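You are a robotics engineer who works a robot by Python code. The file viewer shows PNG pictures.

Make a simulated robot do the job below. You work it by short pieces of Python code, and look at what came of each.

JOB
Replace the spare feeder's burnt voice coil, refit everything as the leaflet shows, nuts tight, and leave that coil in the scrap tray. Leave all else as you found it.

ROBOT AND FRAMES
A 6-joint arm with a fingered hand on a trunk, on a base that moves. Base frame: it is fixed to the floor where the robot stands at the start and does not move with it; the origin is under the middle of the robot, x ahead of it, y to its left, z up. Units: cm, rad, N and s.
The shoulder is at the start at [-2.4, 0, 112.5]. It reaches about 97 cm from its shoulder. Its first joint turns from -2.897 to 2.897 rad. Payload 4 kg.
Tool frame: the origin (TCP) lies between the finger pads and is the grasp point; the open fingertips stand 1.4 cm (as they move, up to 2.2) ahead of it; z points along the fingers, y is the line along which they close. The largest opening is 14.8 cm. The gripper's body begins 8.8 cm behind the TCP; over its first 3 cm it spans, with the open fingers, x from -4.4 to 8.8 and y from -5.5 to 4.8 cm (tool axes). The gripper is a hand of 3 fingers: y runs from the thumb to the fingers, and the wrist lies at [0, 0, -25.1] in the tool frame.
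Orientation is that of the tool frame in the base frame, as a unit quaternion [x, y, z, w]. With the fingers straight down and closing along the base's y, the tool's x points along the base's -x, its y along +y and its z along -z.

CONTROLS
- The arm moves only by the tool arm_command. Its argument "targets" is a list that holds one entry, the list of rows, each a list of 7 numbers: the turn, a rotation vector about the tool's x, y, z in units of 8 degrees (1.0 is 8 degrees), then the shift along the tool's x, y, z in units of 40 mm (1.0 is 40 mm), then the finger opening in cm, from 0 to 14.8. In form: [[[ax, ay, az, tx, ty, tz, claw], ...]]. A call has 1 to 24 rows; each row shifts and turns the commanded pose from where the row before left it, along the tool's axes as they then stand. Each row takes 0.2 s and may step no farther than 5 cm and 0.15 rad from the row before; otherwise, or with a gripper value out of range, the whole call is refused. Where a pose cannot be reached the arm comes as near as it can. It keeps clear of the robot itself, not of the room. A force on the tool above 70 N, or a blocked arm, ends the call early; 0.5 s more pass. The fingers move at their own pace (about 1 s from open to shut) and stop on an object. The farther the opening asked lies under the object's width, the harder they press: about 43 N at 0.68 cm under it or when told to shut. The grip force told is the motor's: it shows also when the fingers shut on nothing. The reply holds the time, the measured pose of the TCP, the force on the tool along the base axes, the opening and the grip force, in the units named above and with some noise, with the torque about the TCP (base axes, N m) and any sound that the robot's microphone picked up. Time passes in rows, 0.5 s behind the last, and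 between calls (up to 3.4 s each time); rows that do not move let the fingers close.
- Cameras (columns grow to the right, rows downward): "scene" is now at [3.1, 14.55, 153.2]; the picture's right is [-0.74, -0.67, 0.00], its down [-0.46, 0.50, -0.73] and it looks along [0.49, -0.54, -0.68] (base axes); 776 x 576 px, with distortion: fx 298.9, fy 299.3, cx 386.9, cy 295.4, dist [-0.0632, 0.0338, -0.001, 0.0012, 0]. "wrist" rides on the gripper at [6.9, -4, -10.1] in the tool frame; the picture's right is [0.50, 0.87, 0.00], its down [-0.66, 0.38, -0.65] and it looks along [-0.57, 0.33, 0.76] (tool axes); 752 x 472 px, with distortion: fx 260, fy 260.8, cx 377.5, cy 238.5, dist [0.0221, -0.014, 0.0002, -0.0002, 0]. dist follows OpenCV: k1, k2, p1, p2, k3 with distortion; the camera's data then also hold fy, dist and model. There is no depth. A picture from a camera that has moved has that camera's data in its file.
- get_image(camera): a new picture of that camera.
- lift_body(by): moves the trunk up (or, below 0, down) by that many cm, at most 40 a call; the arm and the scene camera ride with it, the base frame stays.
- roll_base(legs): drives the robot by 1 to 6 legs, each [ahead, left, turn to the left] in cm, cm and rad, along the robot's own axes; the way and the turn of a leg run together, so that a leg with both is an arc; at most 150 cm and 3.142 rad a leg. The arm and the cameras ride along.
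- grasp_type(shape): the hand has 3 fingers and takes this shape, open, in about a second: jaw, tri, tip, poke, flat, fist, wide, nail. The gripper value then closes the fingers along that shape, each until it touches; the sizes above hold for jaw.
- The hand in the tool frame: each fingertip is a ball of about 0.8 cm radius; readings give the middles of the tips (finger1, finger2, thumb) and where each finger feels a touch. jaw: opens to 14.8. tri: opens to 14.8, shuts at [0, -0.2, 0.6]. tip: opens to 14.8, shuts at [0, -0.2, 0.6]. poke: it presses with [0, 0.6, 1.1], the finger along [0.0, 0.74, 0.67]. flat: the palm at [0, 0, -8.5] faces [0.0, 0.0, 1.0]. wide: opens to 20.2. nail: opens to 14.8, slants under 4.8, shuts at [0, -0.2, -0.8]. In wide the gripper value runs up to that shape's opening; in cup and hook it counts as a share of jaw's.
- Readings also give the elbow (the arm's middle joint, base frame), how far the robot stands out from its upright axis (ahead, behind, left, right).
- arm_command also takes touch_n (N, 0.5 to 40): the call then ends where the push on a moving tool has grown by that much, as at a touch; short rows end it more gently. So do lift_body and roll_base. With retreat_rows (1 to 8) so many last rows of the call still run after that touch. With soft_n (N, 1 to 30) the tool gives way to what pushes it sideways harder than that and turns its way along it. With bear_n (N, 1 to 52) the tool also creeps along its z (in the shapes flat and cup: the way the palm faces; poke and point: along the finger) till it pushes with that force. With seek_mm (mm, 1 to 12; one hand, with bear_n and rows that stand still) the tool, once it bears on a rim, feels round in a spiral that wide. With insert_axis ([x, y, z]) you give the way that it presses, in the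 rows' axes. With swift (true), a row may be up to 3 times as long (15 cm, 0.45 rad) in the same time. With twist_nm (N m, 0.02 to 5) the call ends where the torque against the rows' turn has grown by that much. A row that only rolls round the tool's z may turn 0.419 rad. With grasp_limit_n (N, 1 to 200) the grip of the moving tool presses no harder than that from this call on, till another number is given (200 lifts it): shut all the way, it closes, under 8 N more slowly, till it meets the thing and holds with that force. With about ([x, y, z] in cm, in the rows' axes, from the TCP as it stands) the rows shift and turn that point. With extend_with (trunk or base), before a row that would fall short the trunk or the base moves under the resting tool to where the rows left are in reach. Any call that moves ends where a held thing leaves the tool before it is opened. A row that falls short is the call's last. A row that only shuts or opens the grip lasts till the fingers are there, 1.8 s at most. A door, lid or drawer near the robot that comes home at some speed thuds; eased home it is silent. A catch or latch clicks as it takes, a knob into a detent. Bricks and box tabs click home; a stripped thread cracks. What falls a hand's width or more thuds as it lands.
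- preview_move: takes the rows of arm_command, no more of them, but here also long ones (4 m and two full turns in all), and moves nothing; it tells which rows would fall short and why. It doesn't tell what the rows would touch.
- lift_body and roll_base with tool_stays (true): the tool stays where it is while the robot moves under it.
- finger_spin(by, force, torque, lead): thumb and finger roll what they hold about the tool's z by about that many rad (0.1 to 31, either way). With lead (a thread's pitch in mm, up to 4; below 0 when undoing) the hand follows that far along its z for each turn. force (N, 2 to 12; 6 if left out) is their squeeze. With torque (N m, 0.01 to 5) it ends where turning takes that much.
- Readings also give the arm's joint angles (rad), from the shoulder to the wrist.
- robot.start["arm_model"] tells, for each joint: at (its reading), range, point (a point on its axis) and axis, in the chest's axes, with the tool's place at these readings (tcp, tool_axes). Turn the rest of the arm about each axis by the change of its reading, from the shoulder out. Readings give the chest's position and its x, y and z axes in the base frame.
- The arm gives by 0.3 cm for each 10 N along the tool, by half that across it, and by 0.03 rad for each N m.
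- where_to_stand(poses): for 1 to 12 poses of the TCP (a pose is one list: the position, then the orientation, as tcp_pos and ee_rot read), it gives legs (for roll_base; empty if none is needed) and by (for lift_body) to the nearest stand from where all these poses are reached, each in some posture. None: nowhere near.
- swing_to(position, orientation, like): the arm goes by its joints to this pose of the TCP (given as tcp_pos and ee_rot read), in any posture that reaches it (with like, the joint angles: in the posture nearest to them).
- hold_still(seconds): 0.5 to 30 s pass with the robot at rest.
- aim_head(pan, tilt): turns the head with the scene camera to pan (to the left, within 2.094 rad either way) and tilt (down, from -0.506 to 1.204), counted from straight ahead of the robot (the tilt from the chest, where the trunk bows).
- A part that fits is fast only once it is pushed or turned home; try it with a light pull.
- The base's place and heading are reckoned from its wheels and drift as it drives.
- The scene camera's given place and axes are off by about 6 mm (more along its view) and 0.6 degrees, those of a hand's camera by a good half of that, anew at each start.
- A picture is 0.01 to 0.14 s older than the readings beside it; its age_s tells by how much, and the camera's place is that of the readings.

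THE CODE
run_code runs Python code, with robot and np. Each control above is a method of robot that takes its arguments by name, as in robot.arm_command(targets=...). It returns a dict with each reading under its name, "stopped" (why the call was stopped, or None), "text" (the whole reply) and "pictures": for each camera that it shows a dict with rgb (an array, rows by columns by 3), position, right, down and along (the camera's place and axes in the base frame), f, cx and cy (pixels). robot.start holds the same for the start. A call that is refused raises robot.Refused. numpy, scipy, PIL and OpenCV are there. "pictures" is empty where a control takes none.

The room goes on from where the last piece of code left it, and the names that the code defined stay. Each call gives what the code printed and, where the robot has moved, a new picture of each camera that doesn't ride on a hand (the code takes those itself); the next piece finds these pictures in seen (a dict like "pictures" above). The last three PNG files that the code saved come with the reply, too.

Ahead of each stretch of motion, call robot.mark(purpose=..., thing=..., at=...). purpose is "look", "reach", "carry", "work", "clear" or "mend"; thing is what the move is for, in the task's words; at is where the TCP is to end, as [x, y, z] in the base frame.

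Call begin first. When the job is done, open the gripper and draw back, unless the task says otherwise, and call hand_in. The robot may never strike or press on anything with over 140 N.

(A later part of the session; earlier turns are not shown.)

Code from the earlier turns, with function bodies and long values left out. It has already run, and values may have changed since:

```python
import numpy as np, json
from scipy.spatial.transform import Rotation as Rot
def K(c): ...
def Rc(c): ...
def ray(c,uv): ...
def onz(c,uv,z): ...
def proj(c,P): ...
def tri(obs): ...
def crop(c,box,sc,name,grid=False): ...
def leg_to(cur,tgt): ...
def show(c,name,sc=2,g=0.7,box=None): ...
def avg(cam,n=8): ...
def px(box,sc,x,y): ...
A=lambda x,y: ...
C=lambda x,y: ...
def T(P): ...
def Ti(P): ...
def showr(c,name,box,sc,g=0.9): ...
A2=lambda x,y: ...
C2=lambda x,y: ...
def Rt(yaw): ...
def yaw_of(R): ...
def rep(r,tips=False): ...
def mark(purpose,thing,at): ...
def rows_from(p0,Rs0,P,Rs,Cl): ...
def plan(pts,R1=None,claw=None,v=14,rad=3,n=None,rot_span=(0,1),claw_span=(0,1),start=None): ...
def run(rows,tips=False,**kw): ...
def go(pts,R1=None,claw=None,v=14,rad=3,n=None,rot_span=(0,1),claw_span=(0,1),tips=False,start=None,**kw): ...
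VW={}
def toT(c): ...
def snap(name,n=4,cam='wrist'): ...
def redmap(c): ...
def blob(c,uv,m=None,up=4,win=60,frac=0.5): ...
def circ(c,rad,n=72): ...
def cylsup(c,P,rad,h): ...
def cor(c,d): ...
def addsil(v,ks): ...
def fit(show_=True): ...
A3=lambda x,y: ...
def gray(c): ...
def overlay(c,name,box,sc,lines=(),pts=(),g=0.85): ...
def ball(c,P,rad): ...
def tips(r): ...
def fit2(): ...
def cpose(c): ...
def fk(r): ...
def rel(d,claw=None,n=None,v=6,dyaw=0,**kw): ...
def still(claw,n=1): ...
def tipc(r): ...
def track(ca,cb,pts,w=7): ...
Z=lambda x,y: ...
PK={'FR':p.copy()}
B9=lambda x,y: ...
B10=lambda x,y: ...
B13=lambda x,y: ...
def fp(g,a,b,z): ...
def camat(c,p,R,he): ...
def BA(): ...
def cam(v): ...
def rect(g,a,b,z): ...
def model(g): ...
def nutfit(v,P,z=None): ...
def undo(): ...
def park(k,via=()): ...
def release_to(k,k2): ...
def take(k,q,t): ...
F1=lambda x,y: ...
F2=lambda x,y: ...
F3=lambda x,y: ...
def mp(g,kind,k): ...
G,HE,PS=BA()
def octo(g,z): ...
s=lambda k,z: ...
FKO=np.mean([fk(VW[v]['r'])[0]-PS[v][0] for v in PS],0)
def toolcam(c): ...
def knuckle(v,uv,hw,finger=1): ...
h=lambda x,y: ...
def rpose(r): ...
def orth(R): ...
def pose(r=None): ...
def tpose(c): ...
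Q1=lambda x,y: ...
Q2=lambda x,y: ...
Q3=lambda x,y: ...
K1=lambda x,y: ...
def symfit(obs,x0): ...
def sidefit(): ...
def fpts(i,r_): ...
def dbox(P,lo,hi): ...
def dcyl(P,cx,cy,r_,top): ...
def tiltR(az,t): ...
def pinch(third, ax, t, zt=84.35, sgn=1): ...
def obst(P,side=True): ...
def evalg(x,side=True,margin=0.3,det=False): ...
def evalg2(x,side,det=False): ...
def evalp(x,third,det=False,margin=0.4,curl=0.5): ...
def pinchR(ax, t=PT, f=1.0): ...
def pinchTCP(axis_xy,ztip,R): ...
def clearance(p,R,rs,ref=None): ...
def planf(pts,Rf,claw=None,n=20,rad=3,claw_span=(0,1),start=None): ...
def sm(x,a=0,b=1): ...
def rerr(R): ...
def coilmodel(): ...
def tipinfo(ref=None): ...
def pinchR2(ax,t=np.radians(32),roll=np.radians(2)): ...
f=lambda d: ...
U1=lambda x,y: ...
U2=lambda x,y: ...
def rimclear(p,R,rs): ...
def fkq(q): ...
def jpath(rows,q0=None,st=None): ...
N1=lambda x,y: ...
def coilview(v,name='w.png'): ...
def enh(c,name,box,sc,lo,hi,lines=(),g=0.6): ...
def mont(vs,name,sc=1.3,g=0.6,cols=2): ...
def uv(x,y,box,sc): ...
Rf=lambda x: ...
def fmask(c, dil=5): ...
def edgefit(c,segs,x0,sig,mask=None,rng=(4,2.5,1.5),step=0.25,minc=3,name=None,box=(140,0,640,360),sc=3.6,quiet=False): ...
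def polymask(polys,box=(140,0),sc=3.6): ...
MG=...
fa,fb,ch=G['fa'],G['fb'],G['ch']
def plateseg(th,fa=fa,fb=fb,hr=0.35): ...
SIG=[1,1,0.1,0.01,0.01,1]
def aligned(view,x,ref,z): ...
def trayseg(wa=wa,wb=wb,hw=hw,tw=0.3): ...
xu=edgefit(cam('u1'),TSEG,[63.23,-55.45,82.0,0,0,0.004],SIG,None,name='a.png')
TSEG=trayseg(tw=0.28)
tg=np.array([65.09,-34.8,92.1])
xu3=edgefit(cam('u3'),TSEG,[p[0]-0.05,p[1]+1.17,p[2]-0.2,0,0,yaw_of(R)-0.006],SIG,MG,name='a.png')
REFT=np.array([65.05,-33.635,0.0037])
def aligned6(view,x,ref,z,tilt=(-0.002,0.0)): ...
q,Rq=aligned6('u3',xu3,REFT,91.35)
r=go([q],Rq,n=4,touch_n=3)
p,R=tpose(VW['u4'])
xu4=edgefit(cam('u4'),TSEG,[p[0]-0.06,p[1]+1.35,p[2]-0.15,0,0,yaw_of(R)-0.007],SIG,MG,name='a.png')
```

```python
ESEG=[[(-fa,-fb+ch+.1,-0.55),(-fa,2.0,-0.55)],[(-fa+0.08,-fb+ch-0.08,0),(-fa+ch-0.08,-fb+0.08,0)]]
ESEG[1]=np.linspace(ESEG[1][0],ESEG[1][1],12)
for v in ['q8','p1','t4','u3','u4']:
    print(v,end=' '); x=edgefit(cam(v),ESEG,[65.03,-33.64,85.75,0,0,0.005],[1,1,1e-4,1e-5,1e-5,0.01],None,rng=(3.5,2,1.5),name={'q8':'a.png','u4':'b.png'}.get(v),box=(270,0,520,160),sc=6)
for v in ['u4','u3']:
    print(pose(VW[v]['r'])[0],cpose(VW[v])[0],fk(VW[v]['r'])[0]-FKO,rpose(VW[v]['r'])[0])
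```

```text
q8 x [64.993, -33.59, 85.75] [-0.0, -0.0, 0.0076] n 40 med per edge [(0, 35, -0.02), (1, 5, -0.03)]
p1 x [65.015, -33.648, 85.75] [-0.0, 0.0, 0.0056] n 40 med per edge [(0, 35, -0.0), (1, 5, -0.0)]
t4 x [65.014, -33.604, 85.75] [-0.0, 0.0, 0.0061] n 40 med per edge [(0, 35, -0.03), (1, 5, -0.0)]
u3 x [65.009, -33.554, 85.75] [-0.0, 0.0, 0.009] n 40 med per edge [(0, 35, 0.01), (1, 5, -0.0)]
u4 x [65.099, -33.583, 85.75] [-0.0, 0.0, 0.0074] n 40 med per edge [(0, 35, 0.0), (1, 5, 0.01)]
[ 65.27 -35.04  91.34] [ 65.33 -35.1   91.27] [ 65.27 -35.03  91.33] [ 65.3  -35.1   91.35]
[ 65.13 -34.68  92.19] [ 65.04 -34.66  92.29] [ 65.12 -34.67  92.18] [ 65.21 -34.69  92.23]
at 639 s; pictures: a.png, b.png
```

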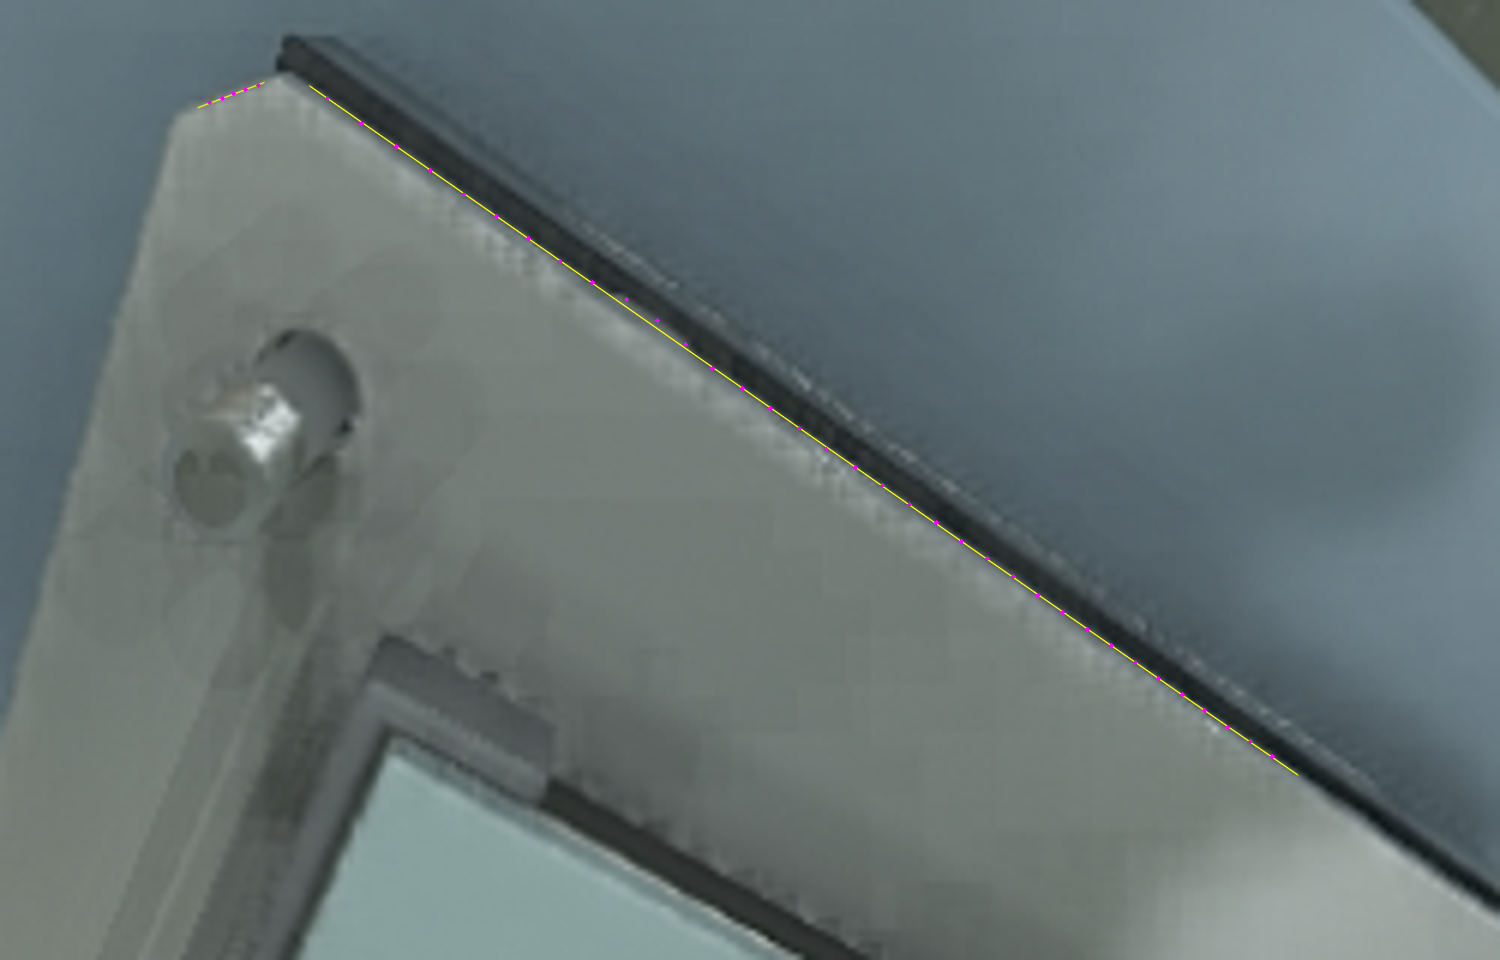

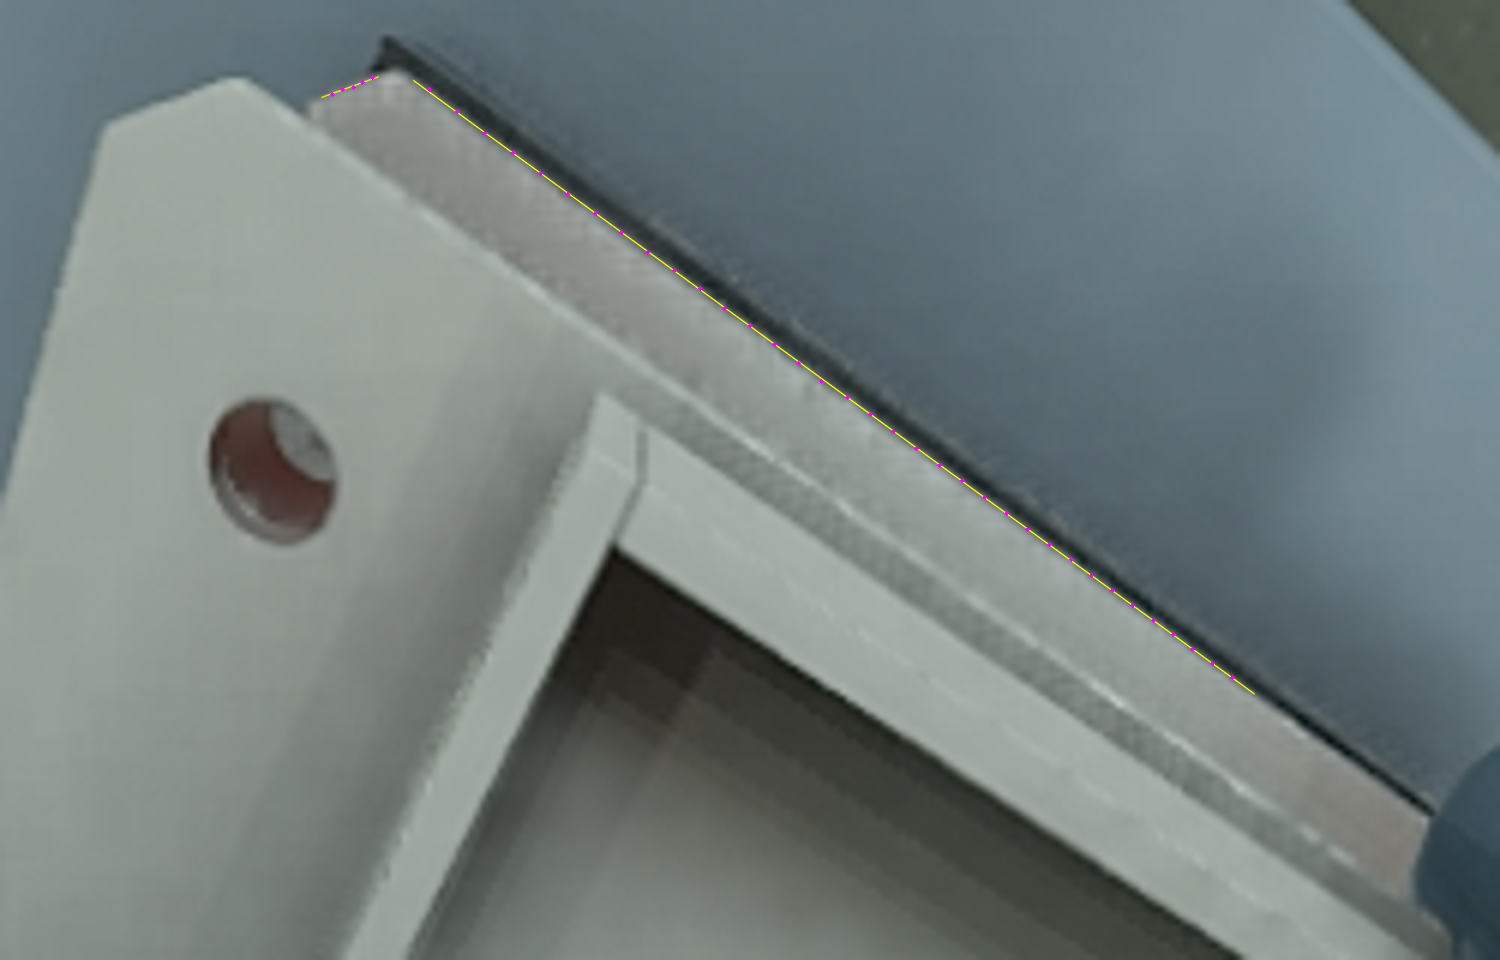

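```python
p,R=pose()
d=np.array([-0.12,0.07,0])
r=go([p+d+[0,0,-0.05],p+d+[0,0,-1.1]],R,n=7,rad=0.05,touch_n=2.5,tips=True)
c=snap('u5',6)
def traystate(v,name='a.png'):
    p,R=tpose(VW[v])
    x=edgefit(cam(v),TSEG,[p[0]-0.05,p[1]+1.35,p[2]-0.17,0,0,yaw_of(R)-0.007],SIG,MG,name=name)
    e=edgefit(cam(v),ESEG,[65.03,-33.6,85.75,0,0,0.006],[1,1,1e-4,1e-5,1e-5,0.01],None,rng=(3,2,1.5))
    print('tray from its place',np.round(x[:2]-REFT[:2]-(e[:2]-[65.0,-33.59]),3),'top z %.2f'%x[2]); return x
xu5=traystate('u5')
```

```text
t=641.3 p [ 64.96 -34.93  90.14] yaw 0.009 tilt [0.001, -0.005] F [-0.29  0.64 -1.8 ] M [-0.03  0.09 -0.03] gap 13.09 gf 11.7 | stop: None
     fingertips: [[6.22, 3.6, 0.74], [-6.2, 3.62, 0.7], [0.01, -6.83, 0.78]]
     touch: [[5.74, 3.79, 0.54], [-5.72, 3.61, 0.57], [0.02, -6.04, 0.46]]
     joints allow a turn about the tool's z of: [4.538, -1.396]
x [64.951, -33.588, 89.943] [0.0086, -0.0076, 0.0034] n 269 med per edge [(0, 26, 0.24), (1, 5, -0.18), (2, 26, 0.3), (3, 30, 0.45), (4, 26, -0.28), (5, 26, -0.02), (6, 33, -0.02), (7, 23, 0.19), (8, 34, 0.44), (9, 40, -0.13)]
x [64.95, -33.557, 85.75] [-0.0, -0.0, 0.0063] n 40 med per edge [(0, 35, -0.02), (1, 5, 0.02)]
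tray from its place [-0.05  0.01] top z 89.94
at 641 s; pictures: scene, a.png
```

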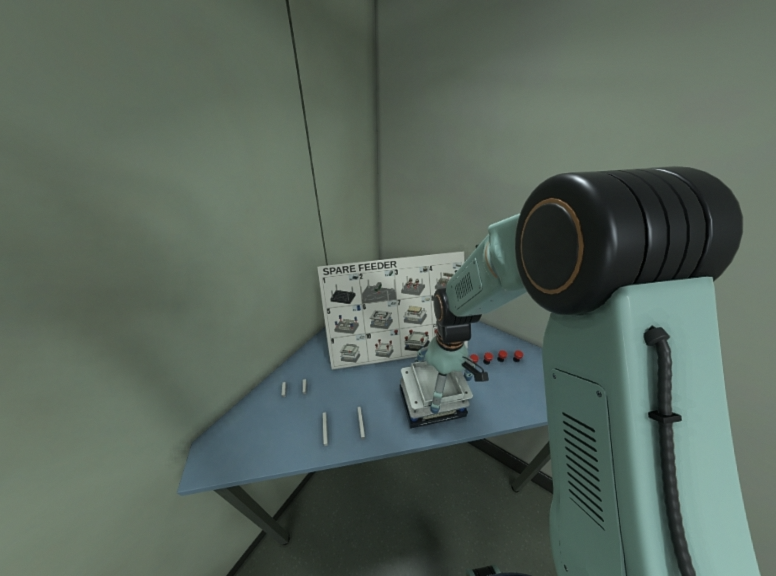

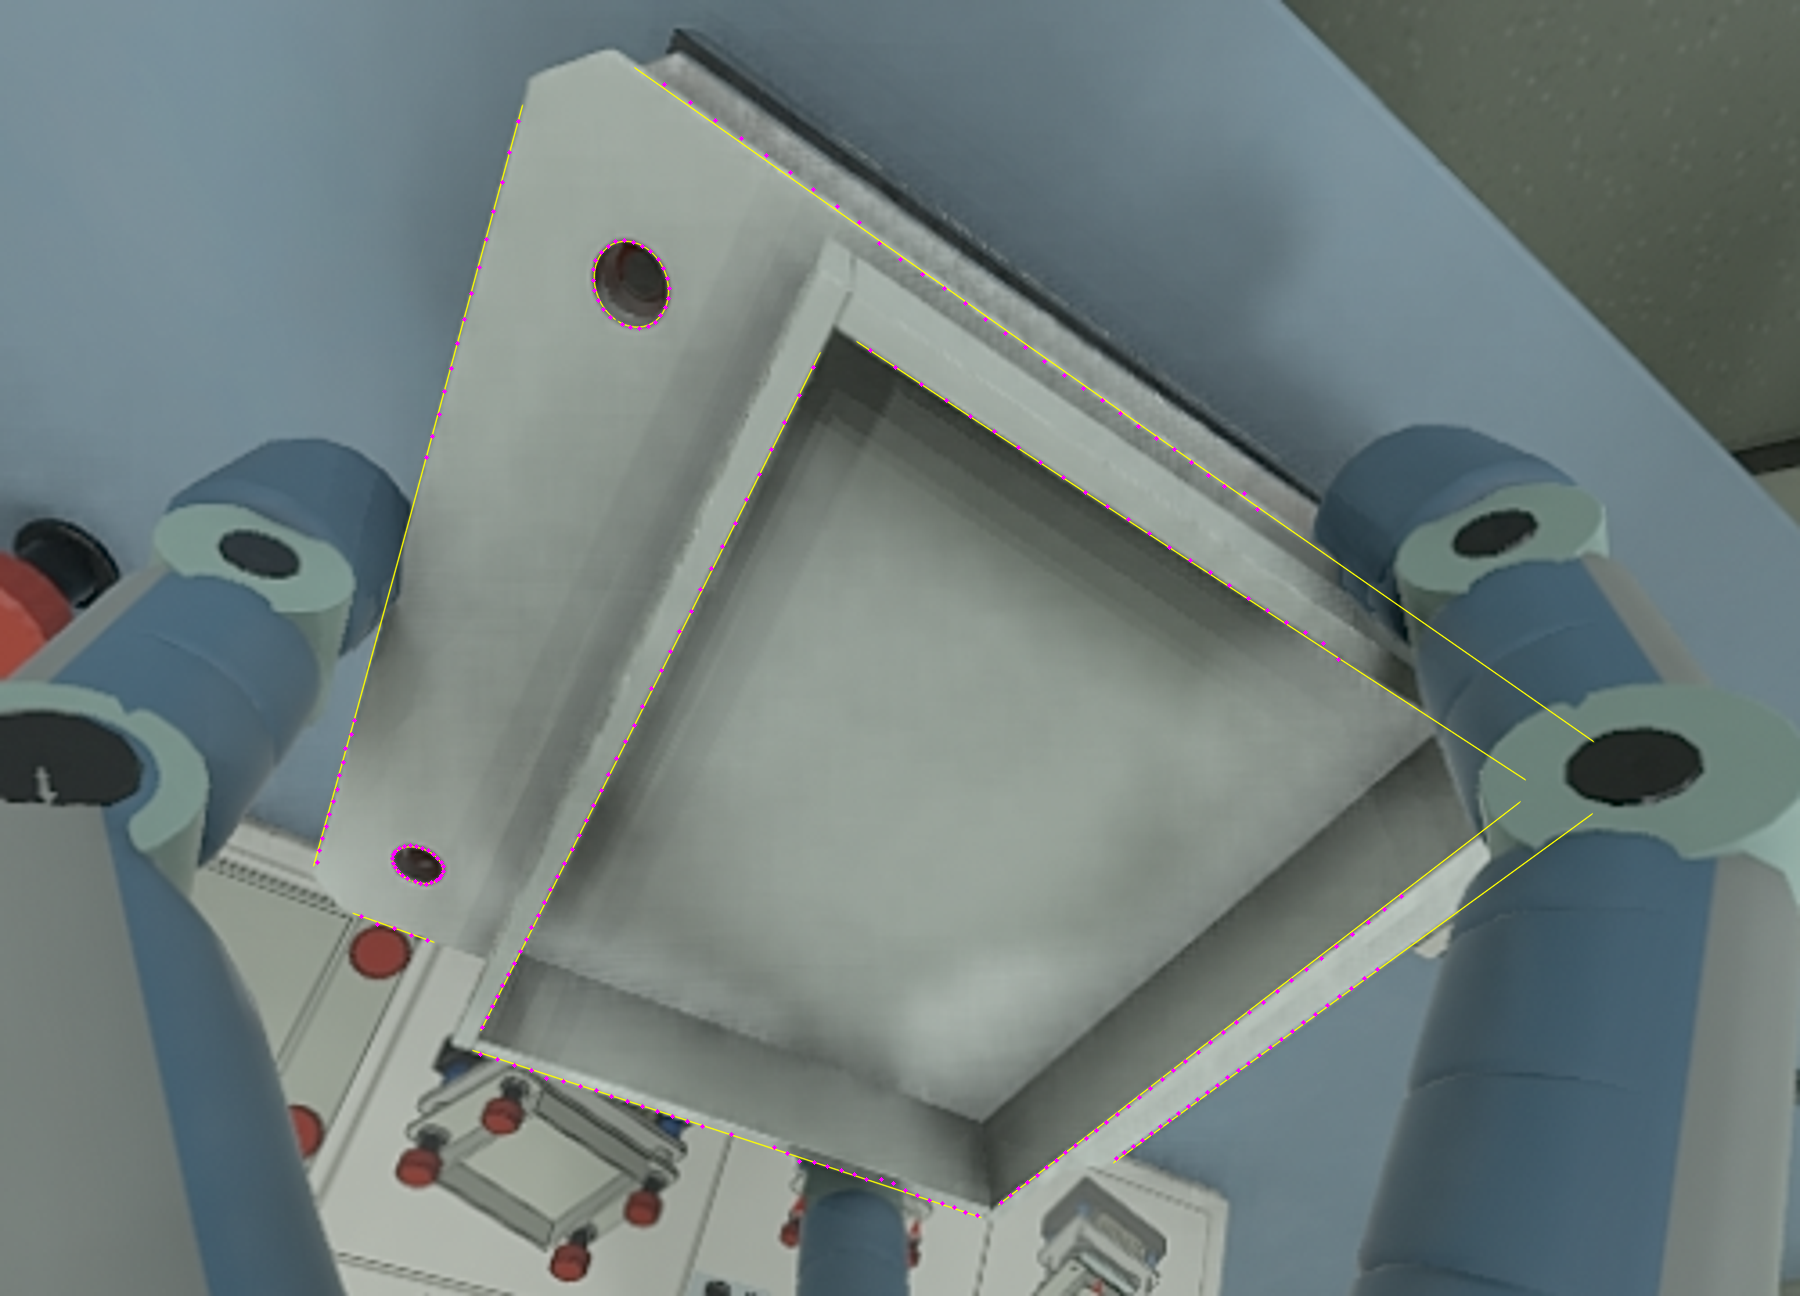

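```python
p,R=pose()
tg=np.array([p[0]+0.04,p[1],87.88])
mark('carry','feeder tray',tg)
r=go([tg],R,n=8,touch_n=4,tips=True)
c=snap('u6',6)
xu6=traystate('u6')
```

```text
t=643.3 p [ 65.07 -35.04  87.95] yaw 0.010 tilt [0.003, -0.005] F [-0.22  0.01 -0.3 ] M [-0.02  0.08 -0.01] gap 13.08 gf 12.5 | stop: None
     fingertips: [[6.17, 3.7, 0.67], [-6.2, 3.62, 0.7], [0.01, -6.83, 0.78]]
     touch: [[5.69, 3.76, 0.36], [-5.72, 3.59, 0.66], [-0.03, -6.06, 0.55]]
     joints allow a turn about the tool's z of: [4.538, -1.396]
x [65.009, -33.677, 87.801] [0.0009, -0.0018, 0.004] n 249 med per edge [(0, 26, 0.34), (1, 3, -0.28), (2, 26, 0.4), (3, 27, -0.44), (4, 17, -0.07), (5, 24, -0.21), (6, 31, -0.25), (7, 22, -0.09), (8, 33, 0.19), (9, 40, -0.15)]
x [64.969, -33.56, 85.75] [-0.0, -0.0, 0.0076] n 37 med per edge [(0, 35, -0.02), (1, 2, 0.0)]
tray from its place [-0.01 -0.07] top z 87.80
at 643 s; pictures: scene, a.png
```

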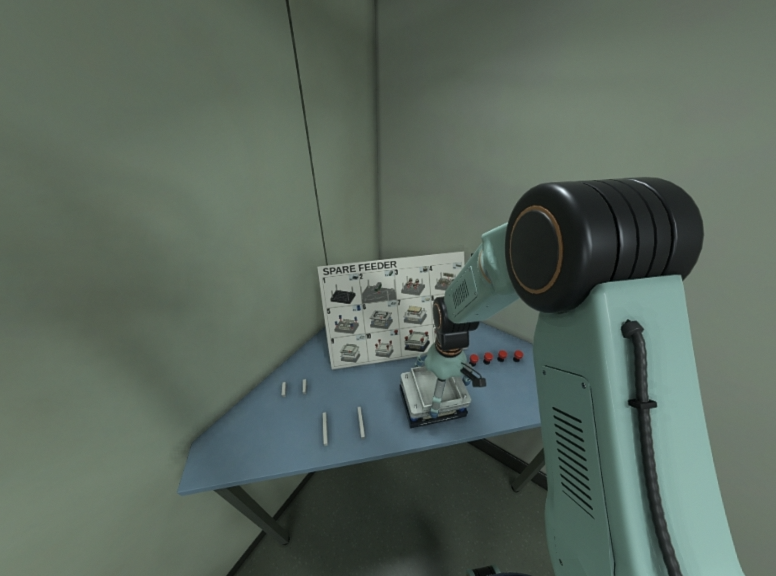

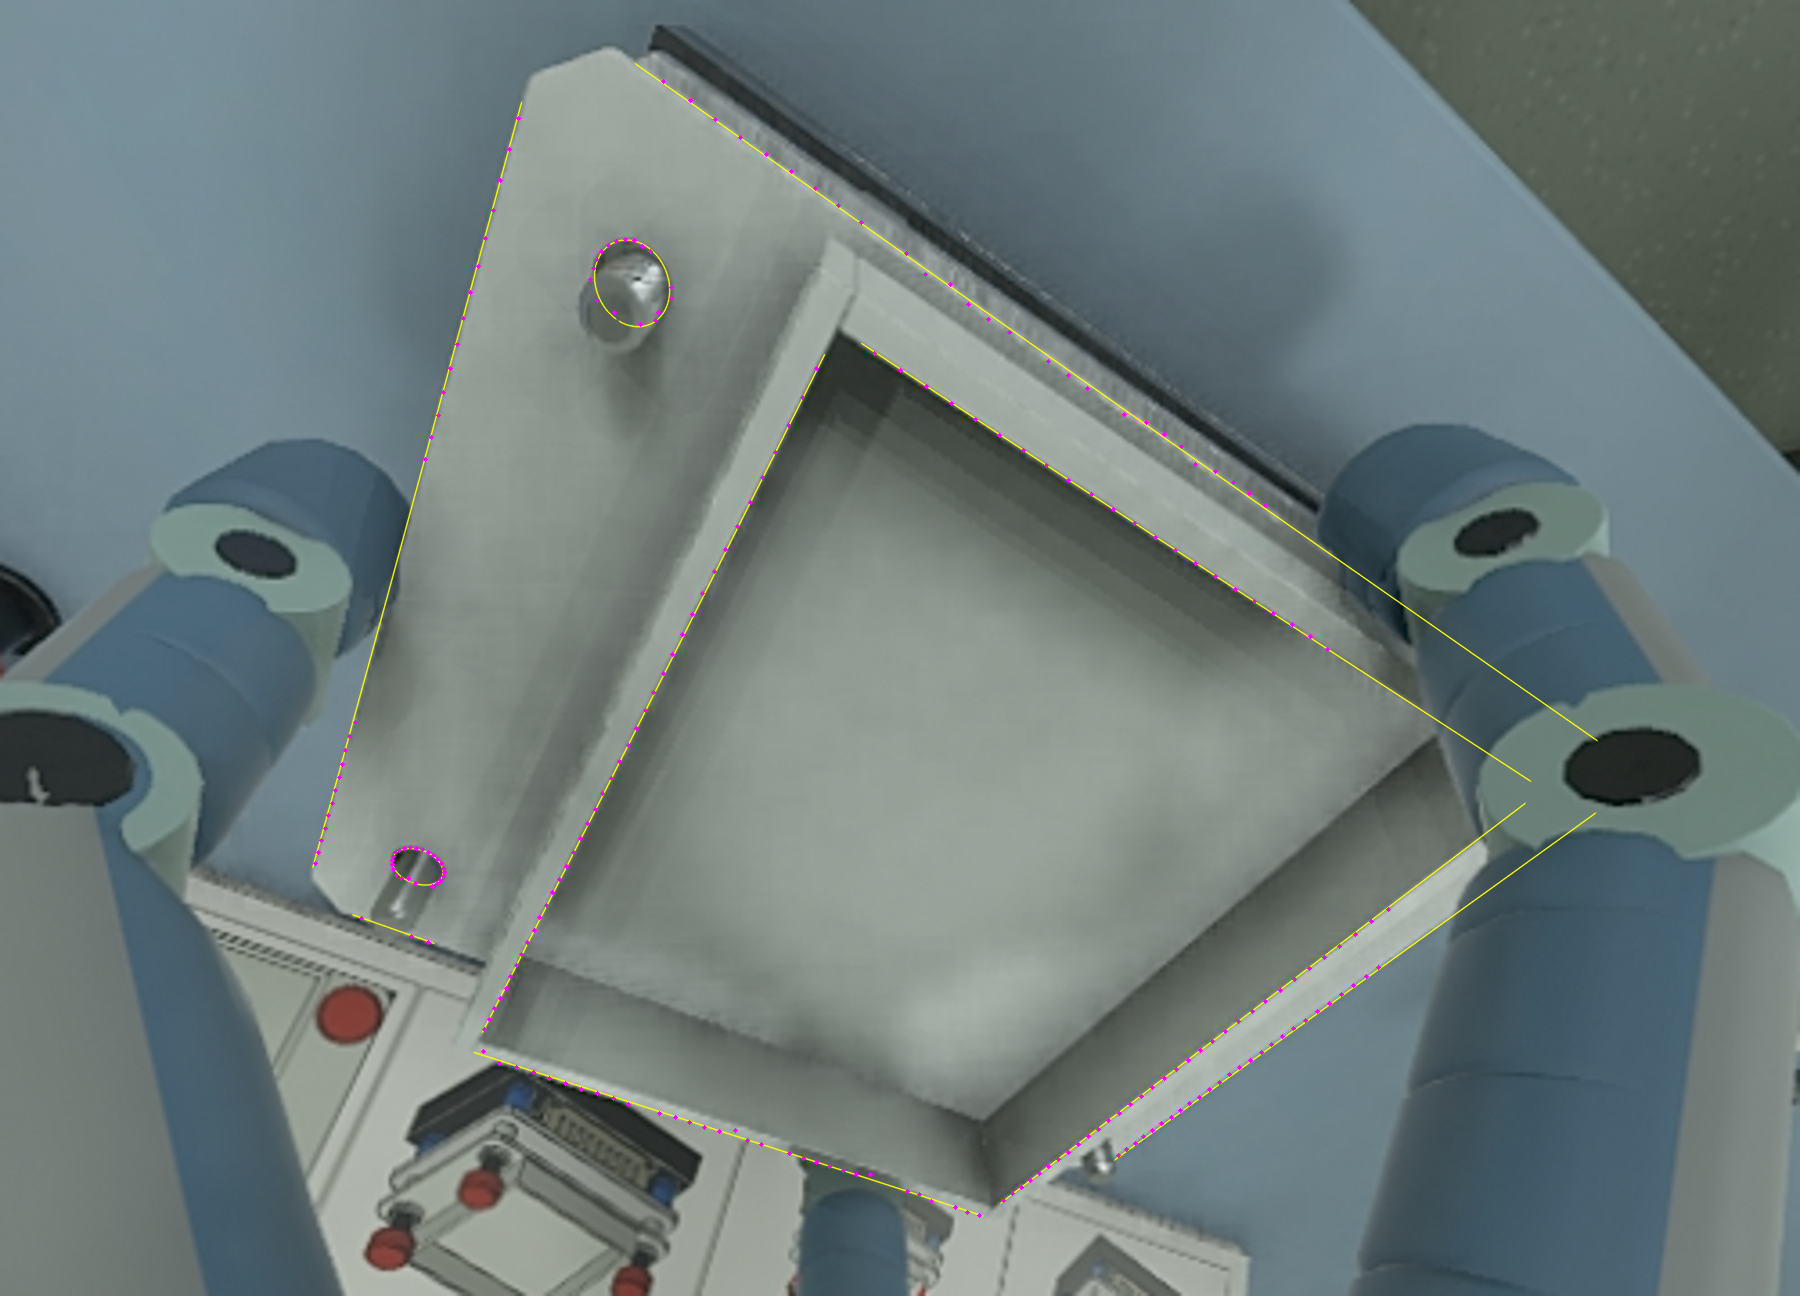

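```python
p,R=pose()
mark('clear','feeder tray',p)
r=run([[0.,0,0,0,0,0,c_] for c_ in (13.6,14.4,14.8)],tips=True)
for v in ['w5','w6','w7','w8','w9','w10','w11','w12','w13','w14','w15','pre_BR','w16','rel_BR','over_FL','at_FL','off_FL','pre_FL','rel_FL','over_BL','at_BL','off_BL','pre_BL','w20','rel_BL']:
    p,R=tpose(VW[v]); rr=VW[v].get('r'); print(v,p,'%.3f'%yaw_of(R),rr['finger_gap'],rr['grasp_force'],[l for l in rr['text'].split('\n') if l.startswith('touch')])
mont(['w9','off_FL','off_BL','rel_BL'],'a.png')
print(PK)
```

```text
t=644.8 p [ 65.12 -35.04  87.98] yaw 0.011 tilt [0.001, -0.014] F [-0.5  -0.34 -0.4 ] M [-0.    0.05 -0.02] gap 14.65 gf 0.1 | stop: None
     mean force: [-0.06, 0.03, -0.24]
     fingertips: [[7.09, 4.13, 0.66], [-7.07, 4.05, 0.59], [0.06, -8.1, 0.57]]
     joints allow a turn about the tool's z of: [4.538, -1.396]
w5 [ 60.76 -39.91  91.16] 0.006 2.43 6.6 ['touch: [[1.06, 0.57, 0.48], [-1.22, 0.69, 0.59], [-0.1, -1.16, 0.5]]']
w6 [ 60.87 -39.81  91.19] -0.002 3.4 0.0 []
w7 [ 60.91 -39.76  91.41] 0.870 3.18 0.1 []
w8 [ 60.85 -39.81  91.93] 0.873 2.24 8.4 ['touch: [[0.92, 0.58, 0.58], [-1.08, 0.69, 0.46], [-0.02, -1.25, 0.5]]']
w9 [ 60.79 -39.82  94.9 ] 0.874 2.24 7.7 ['touch: [[1.04, 0.59, 0.57], [-1.12, 0.69, 0.51], [-0.08, -1.26, 0.54]]']
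w10 [ 74.6  -49.55  85.27] 0.001 2.24 7.4 ['touch: [[1.02, 0.59, 0.53], [-1.12, 0.74, 0.5], [0.01, -1.19, 0.57]]']
w11 [ 74.61 -49.5   83.18] 0.002 2.24 7.7 ['touch: [[1.02, 0.62, 0.59], [-1.06, 0.67, 0.58], [0.07, -1.19, 0.53]]']
w12 [ 74.65 -49.51  83.17] 0.002 4.54 0.0 []
w13 [ 69.37 -40.02  93.49] 0.003 4.57 0.1 []
w14 [ 69.27 -39.89  91.14] 0.003 4.57 0.0 []
w15 [ 69.39 -39.81  91.83] 0.869 1.97 8.3 ['touch: [[1.1, 0.62, 0.59], [-0.97, 0.69, 0.53], [-0.03, -1.1, 0.62]]']
pre_BR [ 74.42 -54.15  83.8 ] -0.002 1.91 8.3 ['touch: [[0.99, 0.72, 0.63], [-1.07, 0.75, 0.6], [0.02, -1.09, 0.62]]']
w16 [ 74.49 -54.09  83.12] -0.002 1.97 8.2 ['touch: [[1.12, 0.72, 0.59], [-1.13, 0.74, 0.61], [-0.07, -1.08, 0.63]]']
rel_BR [ 74.49 -54.09  83.11] -0.001 4.31 0.0 []
over_FL [ 60.68 -27.49  93.3 ] -0.002 4.31 0.0 []
at_FL [ 60.74 -27.64  91.1 ] -0.003 4.31 0.1 []
off_FL [ 60.84 -27.45  91.8 ] 1.235 2.23 8.5 ['touch: [[1.11, 0.49, 0.52], [-1.05, 0.58, 0.5], [0.09, -1.36, 0.52]]']
pre_FL [ 74.3  -58.52  83.8 ] -0.002 2.21 7.9 ['touch: [[1.11, 0.49, 0.62], [-1.11, 0.6, 0.6], [0.17, -1.3, 0.53]]']
rel_FL [ 74.38 -58.52  83.06] -0.003 4.46 0.2 []
over_BL [ 69.11 -27.5   93.54] 0.006 4.51 0.1 []
at_BL [ 69.2  -27.52  90.88] 0.005 4.51 0.0 []
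off_BL [ 69.24 -27.38  91.74] 1.240 2.06 8.1 ['touch: [[1.07, 0.57, 0.59], [-1.08, 0.56, 0.58], [0.1, -1.33, 0.56]]']
pre_BL [ 73.25 -63.21  84.08] 0.003 2.21 8.3 ['touch: [[1.05, 0.59, 0.62], [-1.13, 0.54, 0.49], [0.06, -1.3, 0.47]]']
w20 [ 73.3  -63.2   83.08] 0.003 2.21 8.6 ['touch: [[1.09, 0.59, 0.6], [-1.14, 0.56, 0.48], [0.05, -1.23, 0.49]]']
rel_BL [ 73.28 -63.18  83.07] 0.003 4.52 0.0 []
{'FR': array([ 74.66, -49.51,  83.16]), 'BR': array([ 74.54, -54.13,  83.19]), 'FL': array([ 74.44, -58.56,  83.04]), 'BL': array([ 73.31, -63.24,  83.1 ])}
at 645 s; pictures: scene, a.png
```

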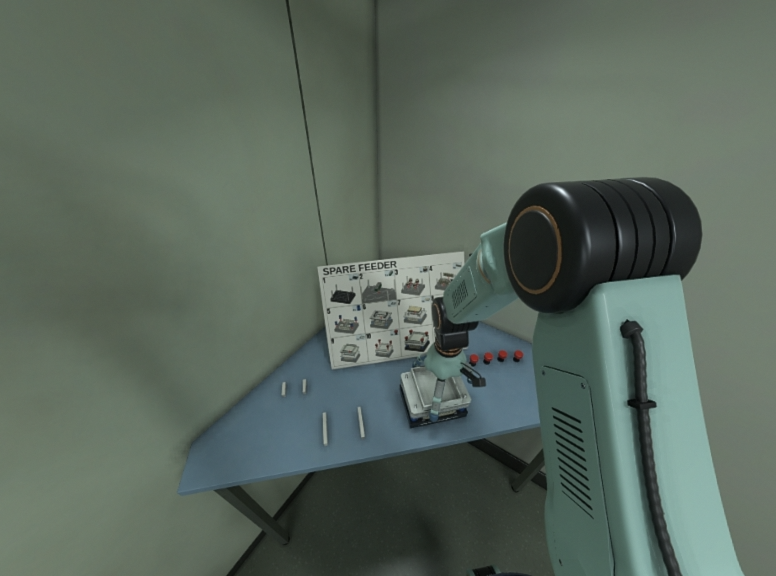

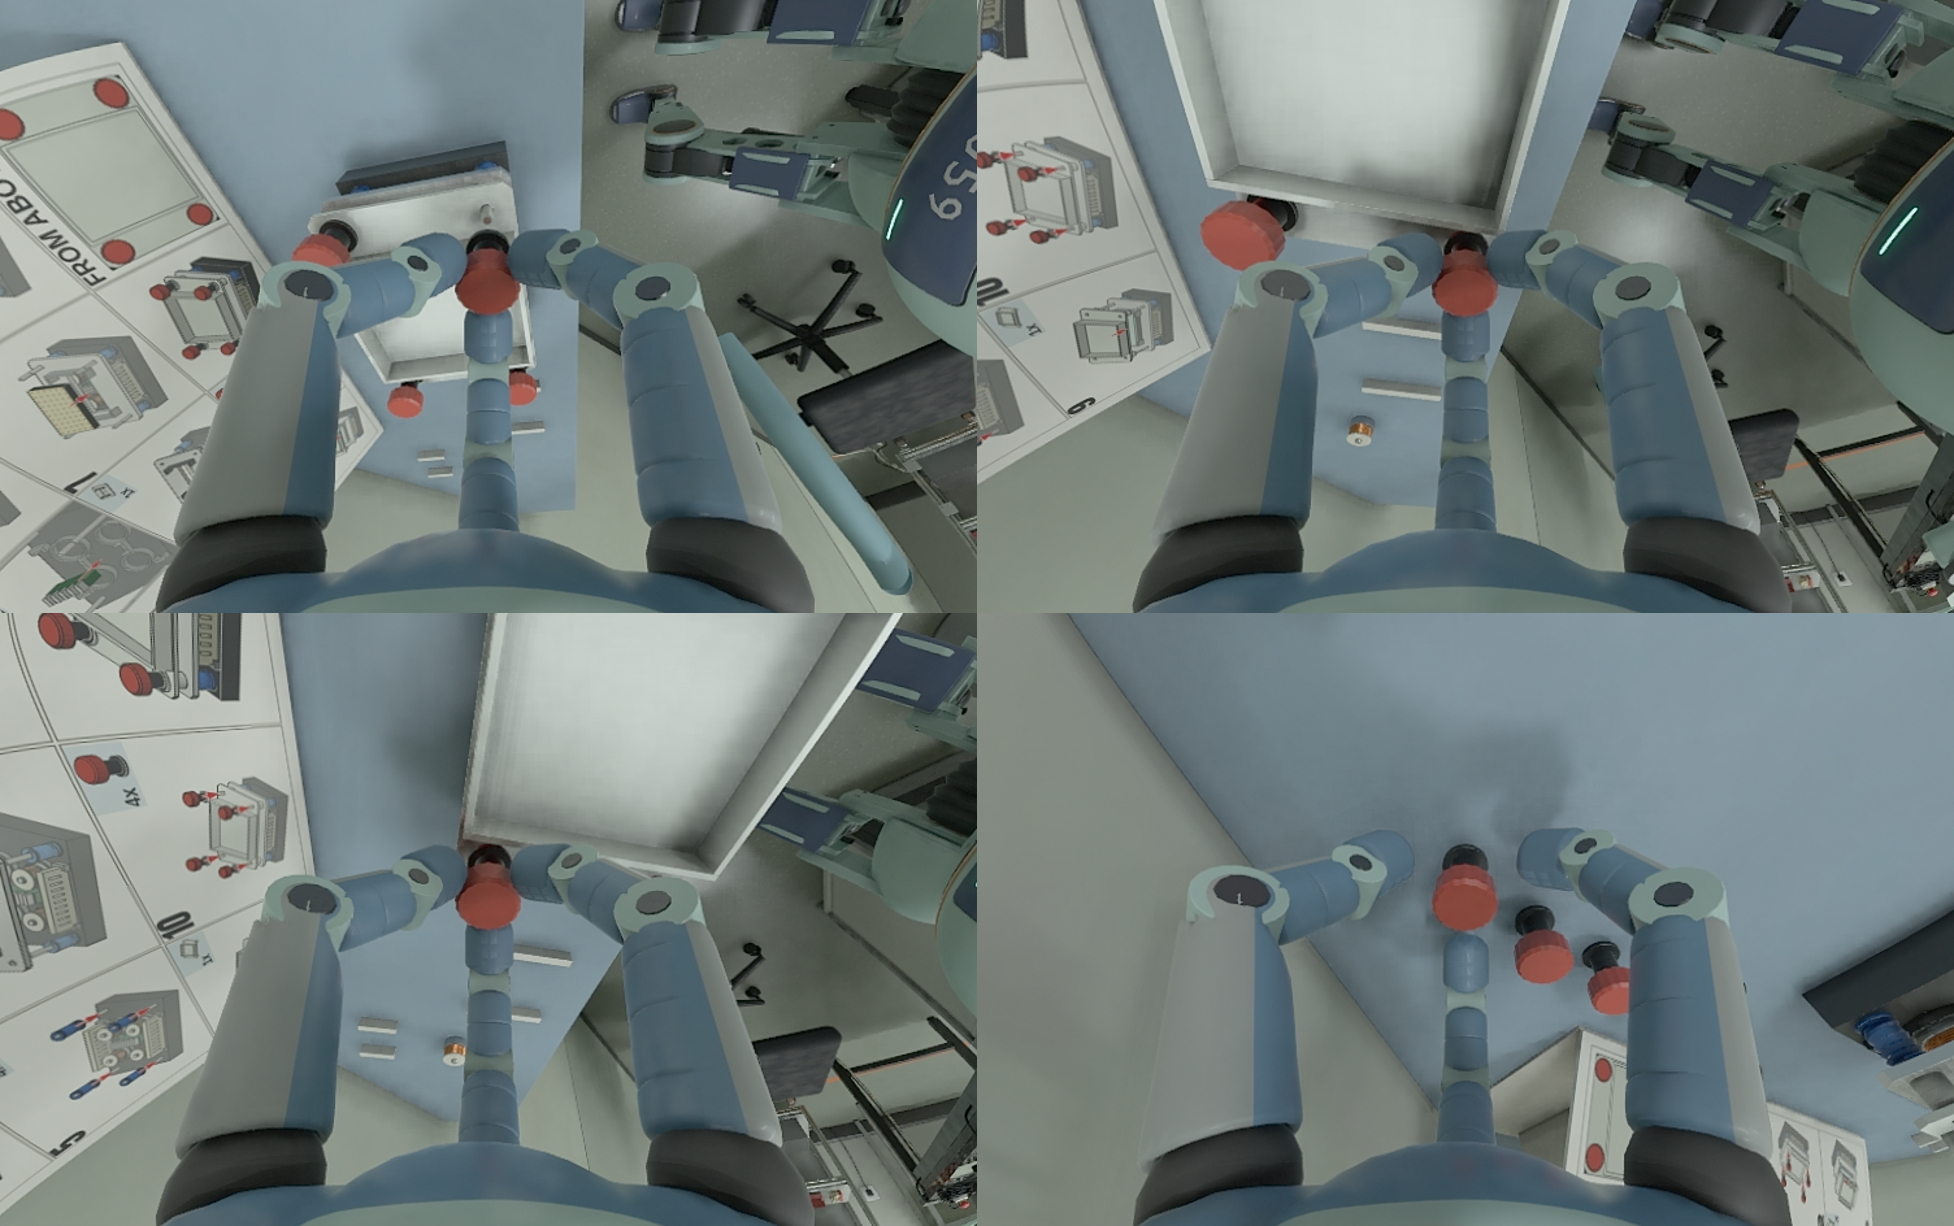

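```python
for v in ['w6','w7','w8','off_BL']:
    print(v,[l for l in VW[v]['r']['text'].split('\n')][-3:], VW[v]['r']['moment'])
p,R=pose()
NUT={'BL':np.array([73.3,-63.2,83.08]),'FL':np.array([74.4,-58.54,83.06]),'BR':np.array([74.5,-54.1,83.12]),'FR':np.array([74.63,-49.52,83.15])}
tg=NUT['BL']+[0,0,2.6]
mark('reach','red thumb nut',tg)
r=go([[p[0],p[1],93.4],[tg[0],tg[1],93.4],tg],0.003,4.4,v=17,rad=3,claw_span=(0.22,0.7))
c=snap('k1',5)
for k in NUT:
    try: print(k,nutfit('k1',NUT[k]-[0,0,0.05]))
    except Exception as e: print(k,e)
print(nutfit('rel_BL',NUT['BL']),nutfit('w20',NUT['BL']))
show(c,'a.png',2,0.7)
```

```text
w6 ['head pan, tilt: [-0.201, 0.719]', 'fingers rolled: -6.283', 'strokes: 3'] [0.01, -0.02, 0.01]
w7 ['head pan, tilt: [-0.201, 0.719]', 'fingers rolled: -16.581', 'strokes: 6'] [0.01, 0.0, -0.03]
w8 ['fingers rolled: -3.142', 'strokes: 2', 'stopped: it has come off its thread and is still held'] [-0.01, 0.02, 0.0]
off_BL ['fingers rolled: -9.425', 'strokes: 4', 'stopped: it has come off its thread and is still held'] [-0.02, -0.02, -0.02]
t=647.9 p [ 73.2  -63.15  85.63] yaw 0.003 tilt [-0.001, 0.006] F [ 0.22 -0.01  0.4 ] M [ 0.    0.01 -0.01] gap 4.4 gf 0.1 | stop: None
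     joints allow a turn about the tool's z of: [5.061, -0.873]
BL (array([ 73.21, -63.27,  83.24]), np.float64(0.37101821386588935))
FL (array([ 74.47, -58.4 ,  82.94]), np.float64(1.0243261662351757))
BR (array([ 74.61, -53.7 ,  82.88]), np.float64(1.0633025221920556))
FR (array([ 68.48, -62.68,  92.92]), np.float64(11.851133712404858))
(array([ 73.27, -63.21,  83.14]), np.float64(0.5210711747194886)) (array([ 73.34, -63.22,  83.08]), np.float64(0.9429816881869506))
at 648 s; pictures: scene, a.png
```

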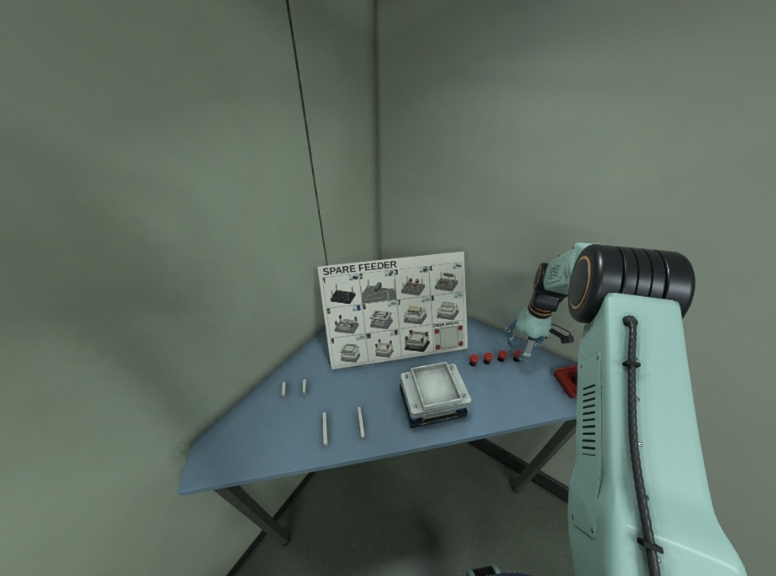

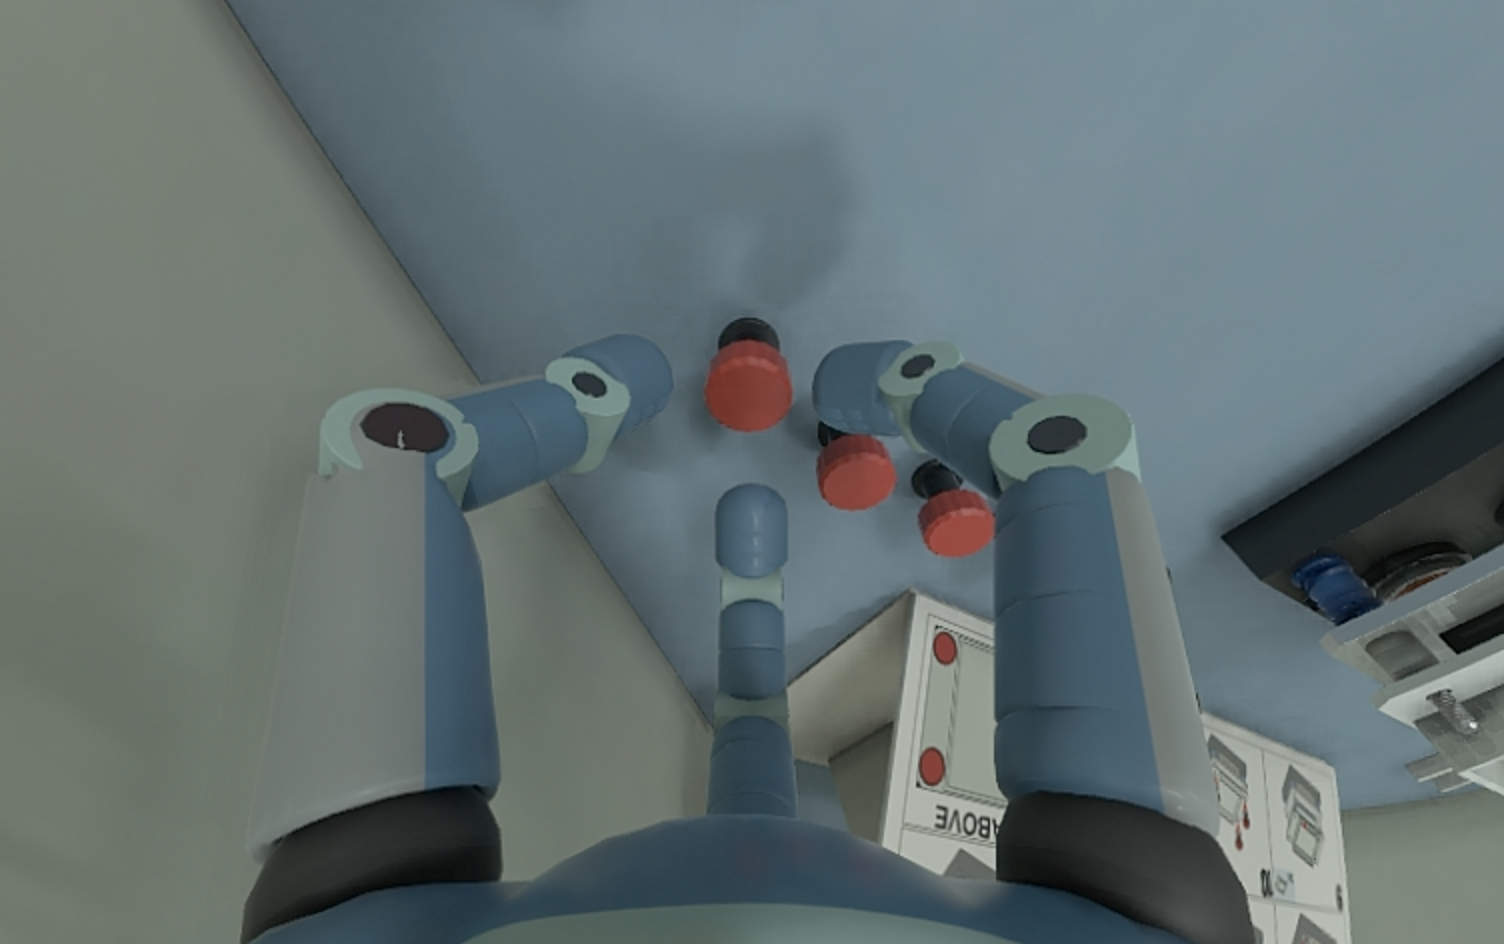

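```python
def pick_nut(tg):
    mark('reach','red thumb nut',tg)
    r=go([tg],0.003,4.0,v=6,touch_n=5)
    if r['stopped']: return r
    return run([[0.,0,0,0,0,0,c_] for c_ in (3.2,2.6,2.0,0.0)],tips=True,grasp_limit_n=8)
r=pick_nut(np.array([73.28,-63.22,83.1]))
c=snap('k2',5); print(nutfit('k2',NUT['BL']),tpose(c)[0])
show(c,'a.png',7,0.6,(290,130,470,280))
```

```text
t=649.4 p [ 73.35 -63.22  83.02] yaw 0.002 tilt [-0.005, -0.004] F [0.73 0.33 0.2 ] M [ 0.   -0.01 -0.01] gap 4.0 gf 0.0 | stop: None
     joints allow a turn about the tool's z of: [5.061, -0.873]
t=651.6 p [ 73.3  -63.24  82.97] yaw 0.003 tilt [-0.005, -0.004] F [-0.17  0.36  0.2 ] M [ 0.02  0.01 -0.01] gap 2.7 gf 7.7 | stop: None
     mean force: [0.0, 0.14, 0.06]
     fingertips: [[1.49, 0.9, 0.4], [-1.5, 0.9, 0.44], [-0.04, -1.98, 0.5]]
     touch: [[1.01, 0.5, 0.48], [-1.02, 0.52, 0.5], [-0.02, -1.35, 0.53]]
     joints allow a turn about the tool's z of: [5.061, -0.873]
(array([ 73.27, -63.39,  83.06]), np.float64(0.8724631789788428)) [ 73.28 -63.24  82.99]
at 652 s; pictures: scene, a.png
```

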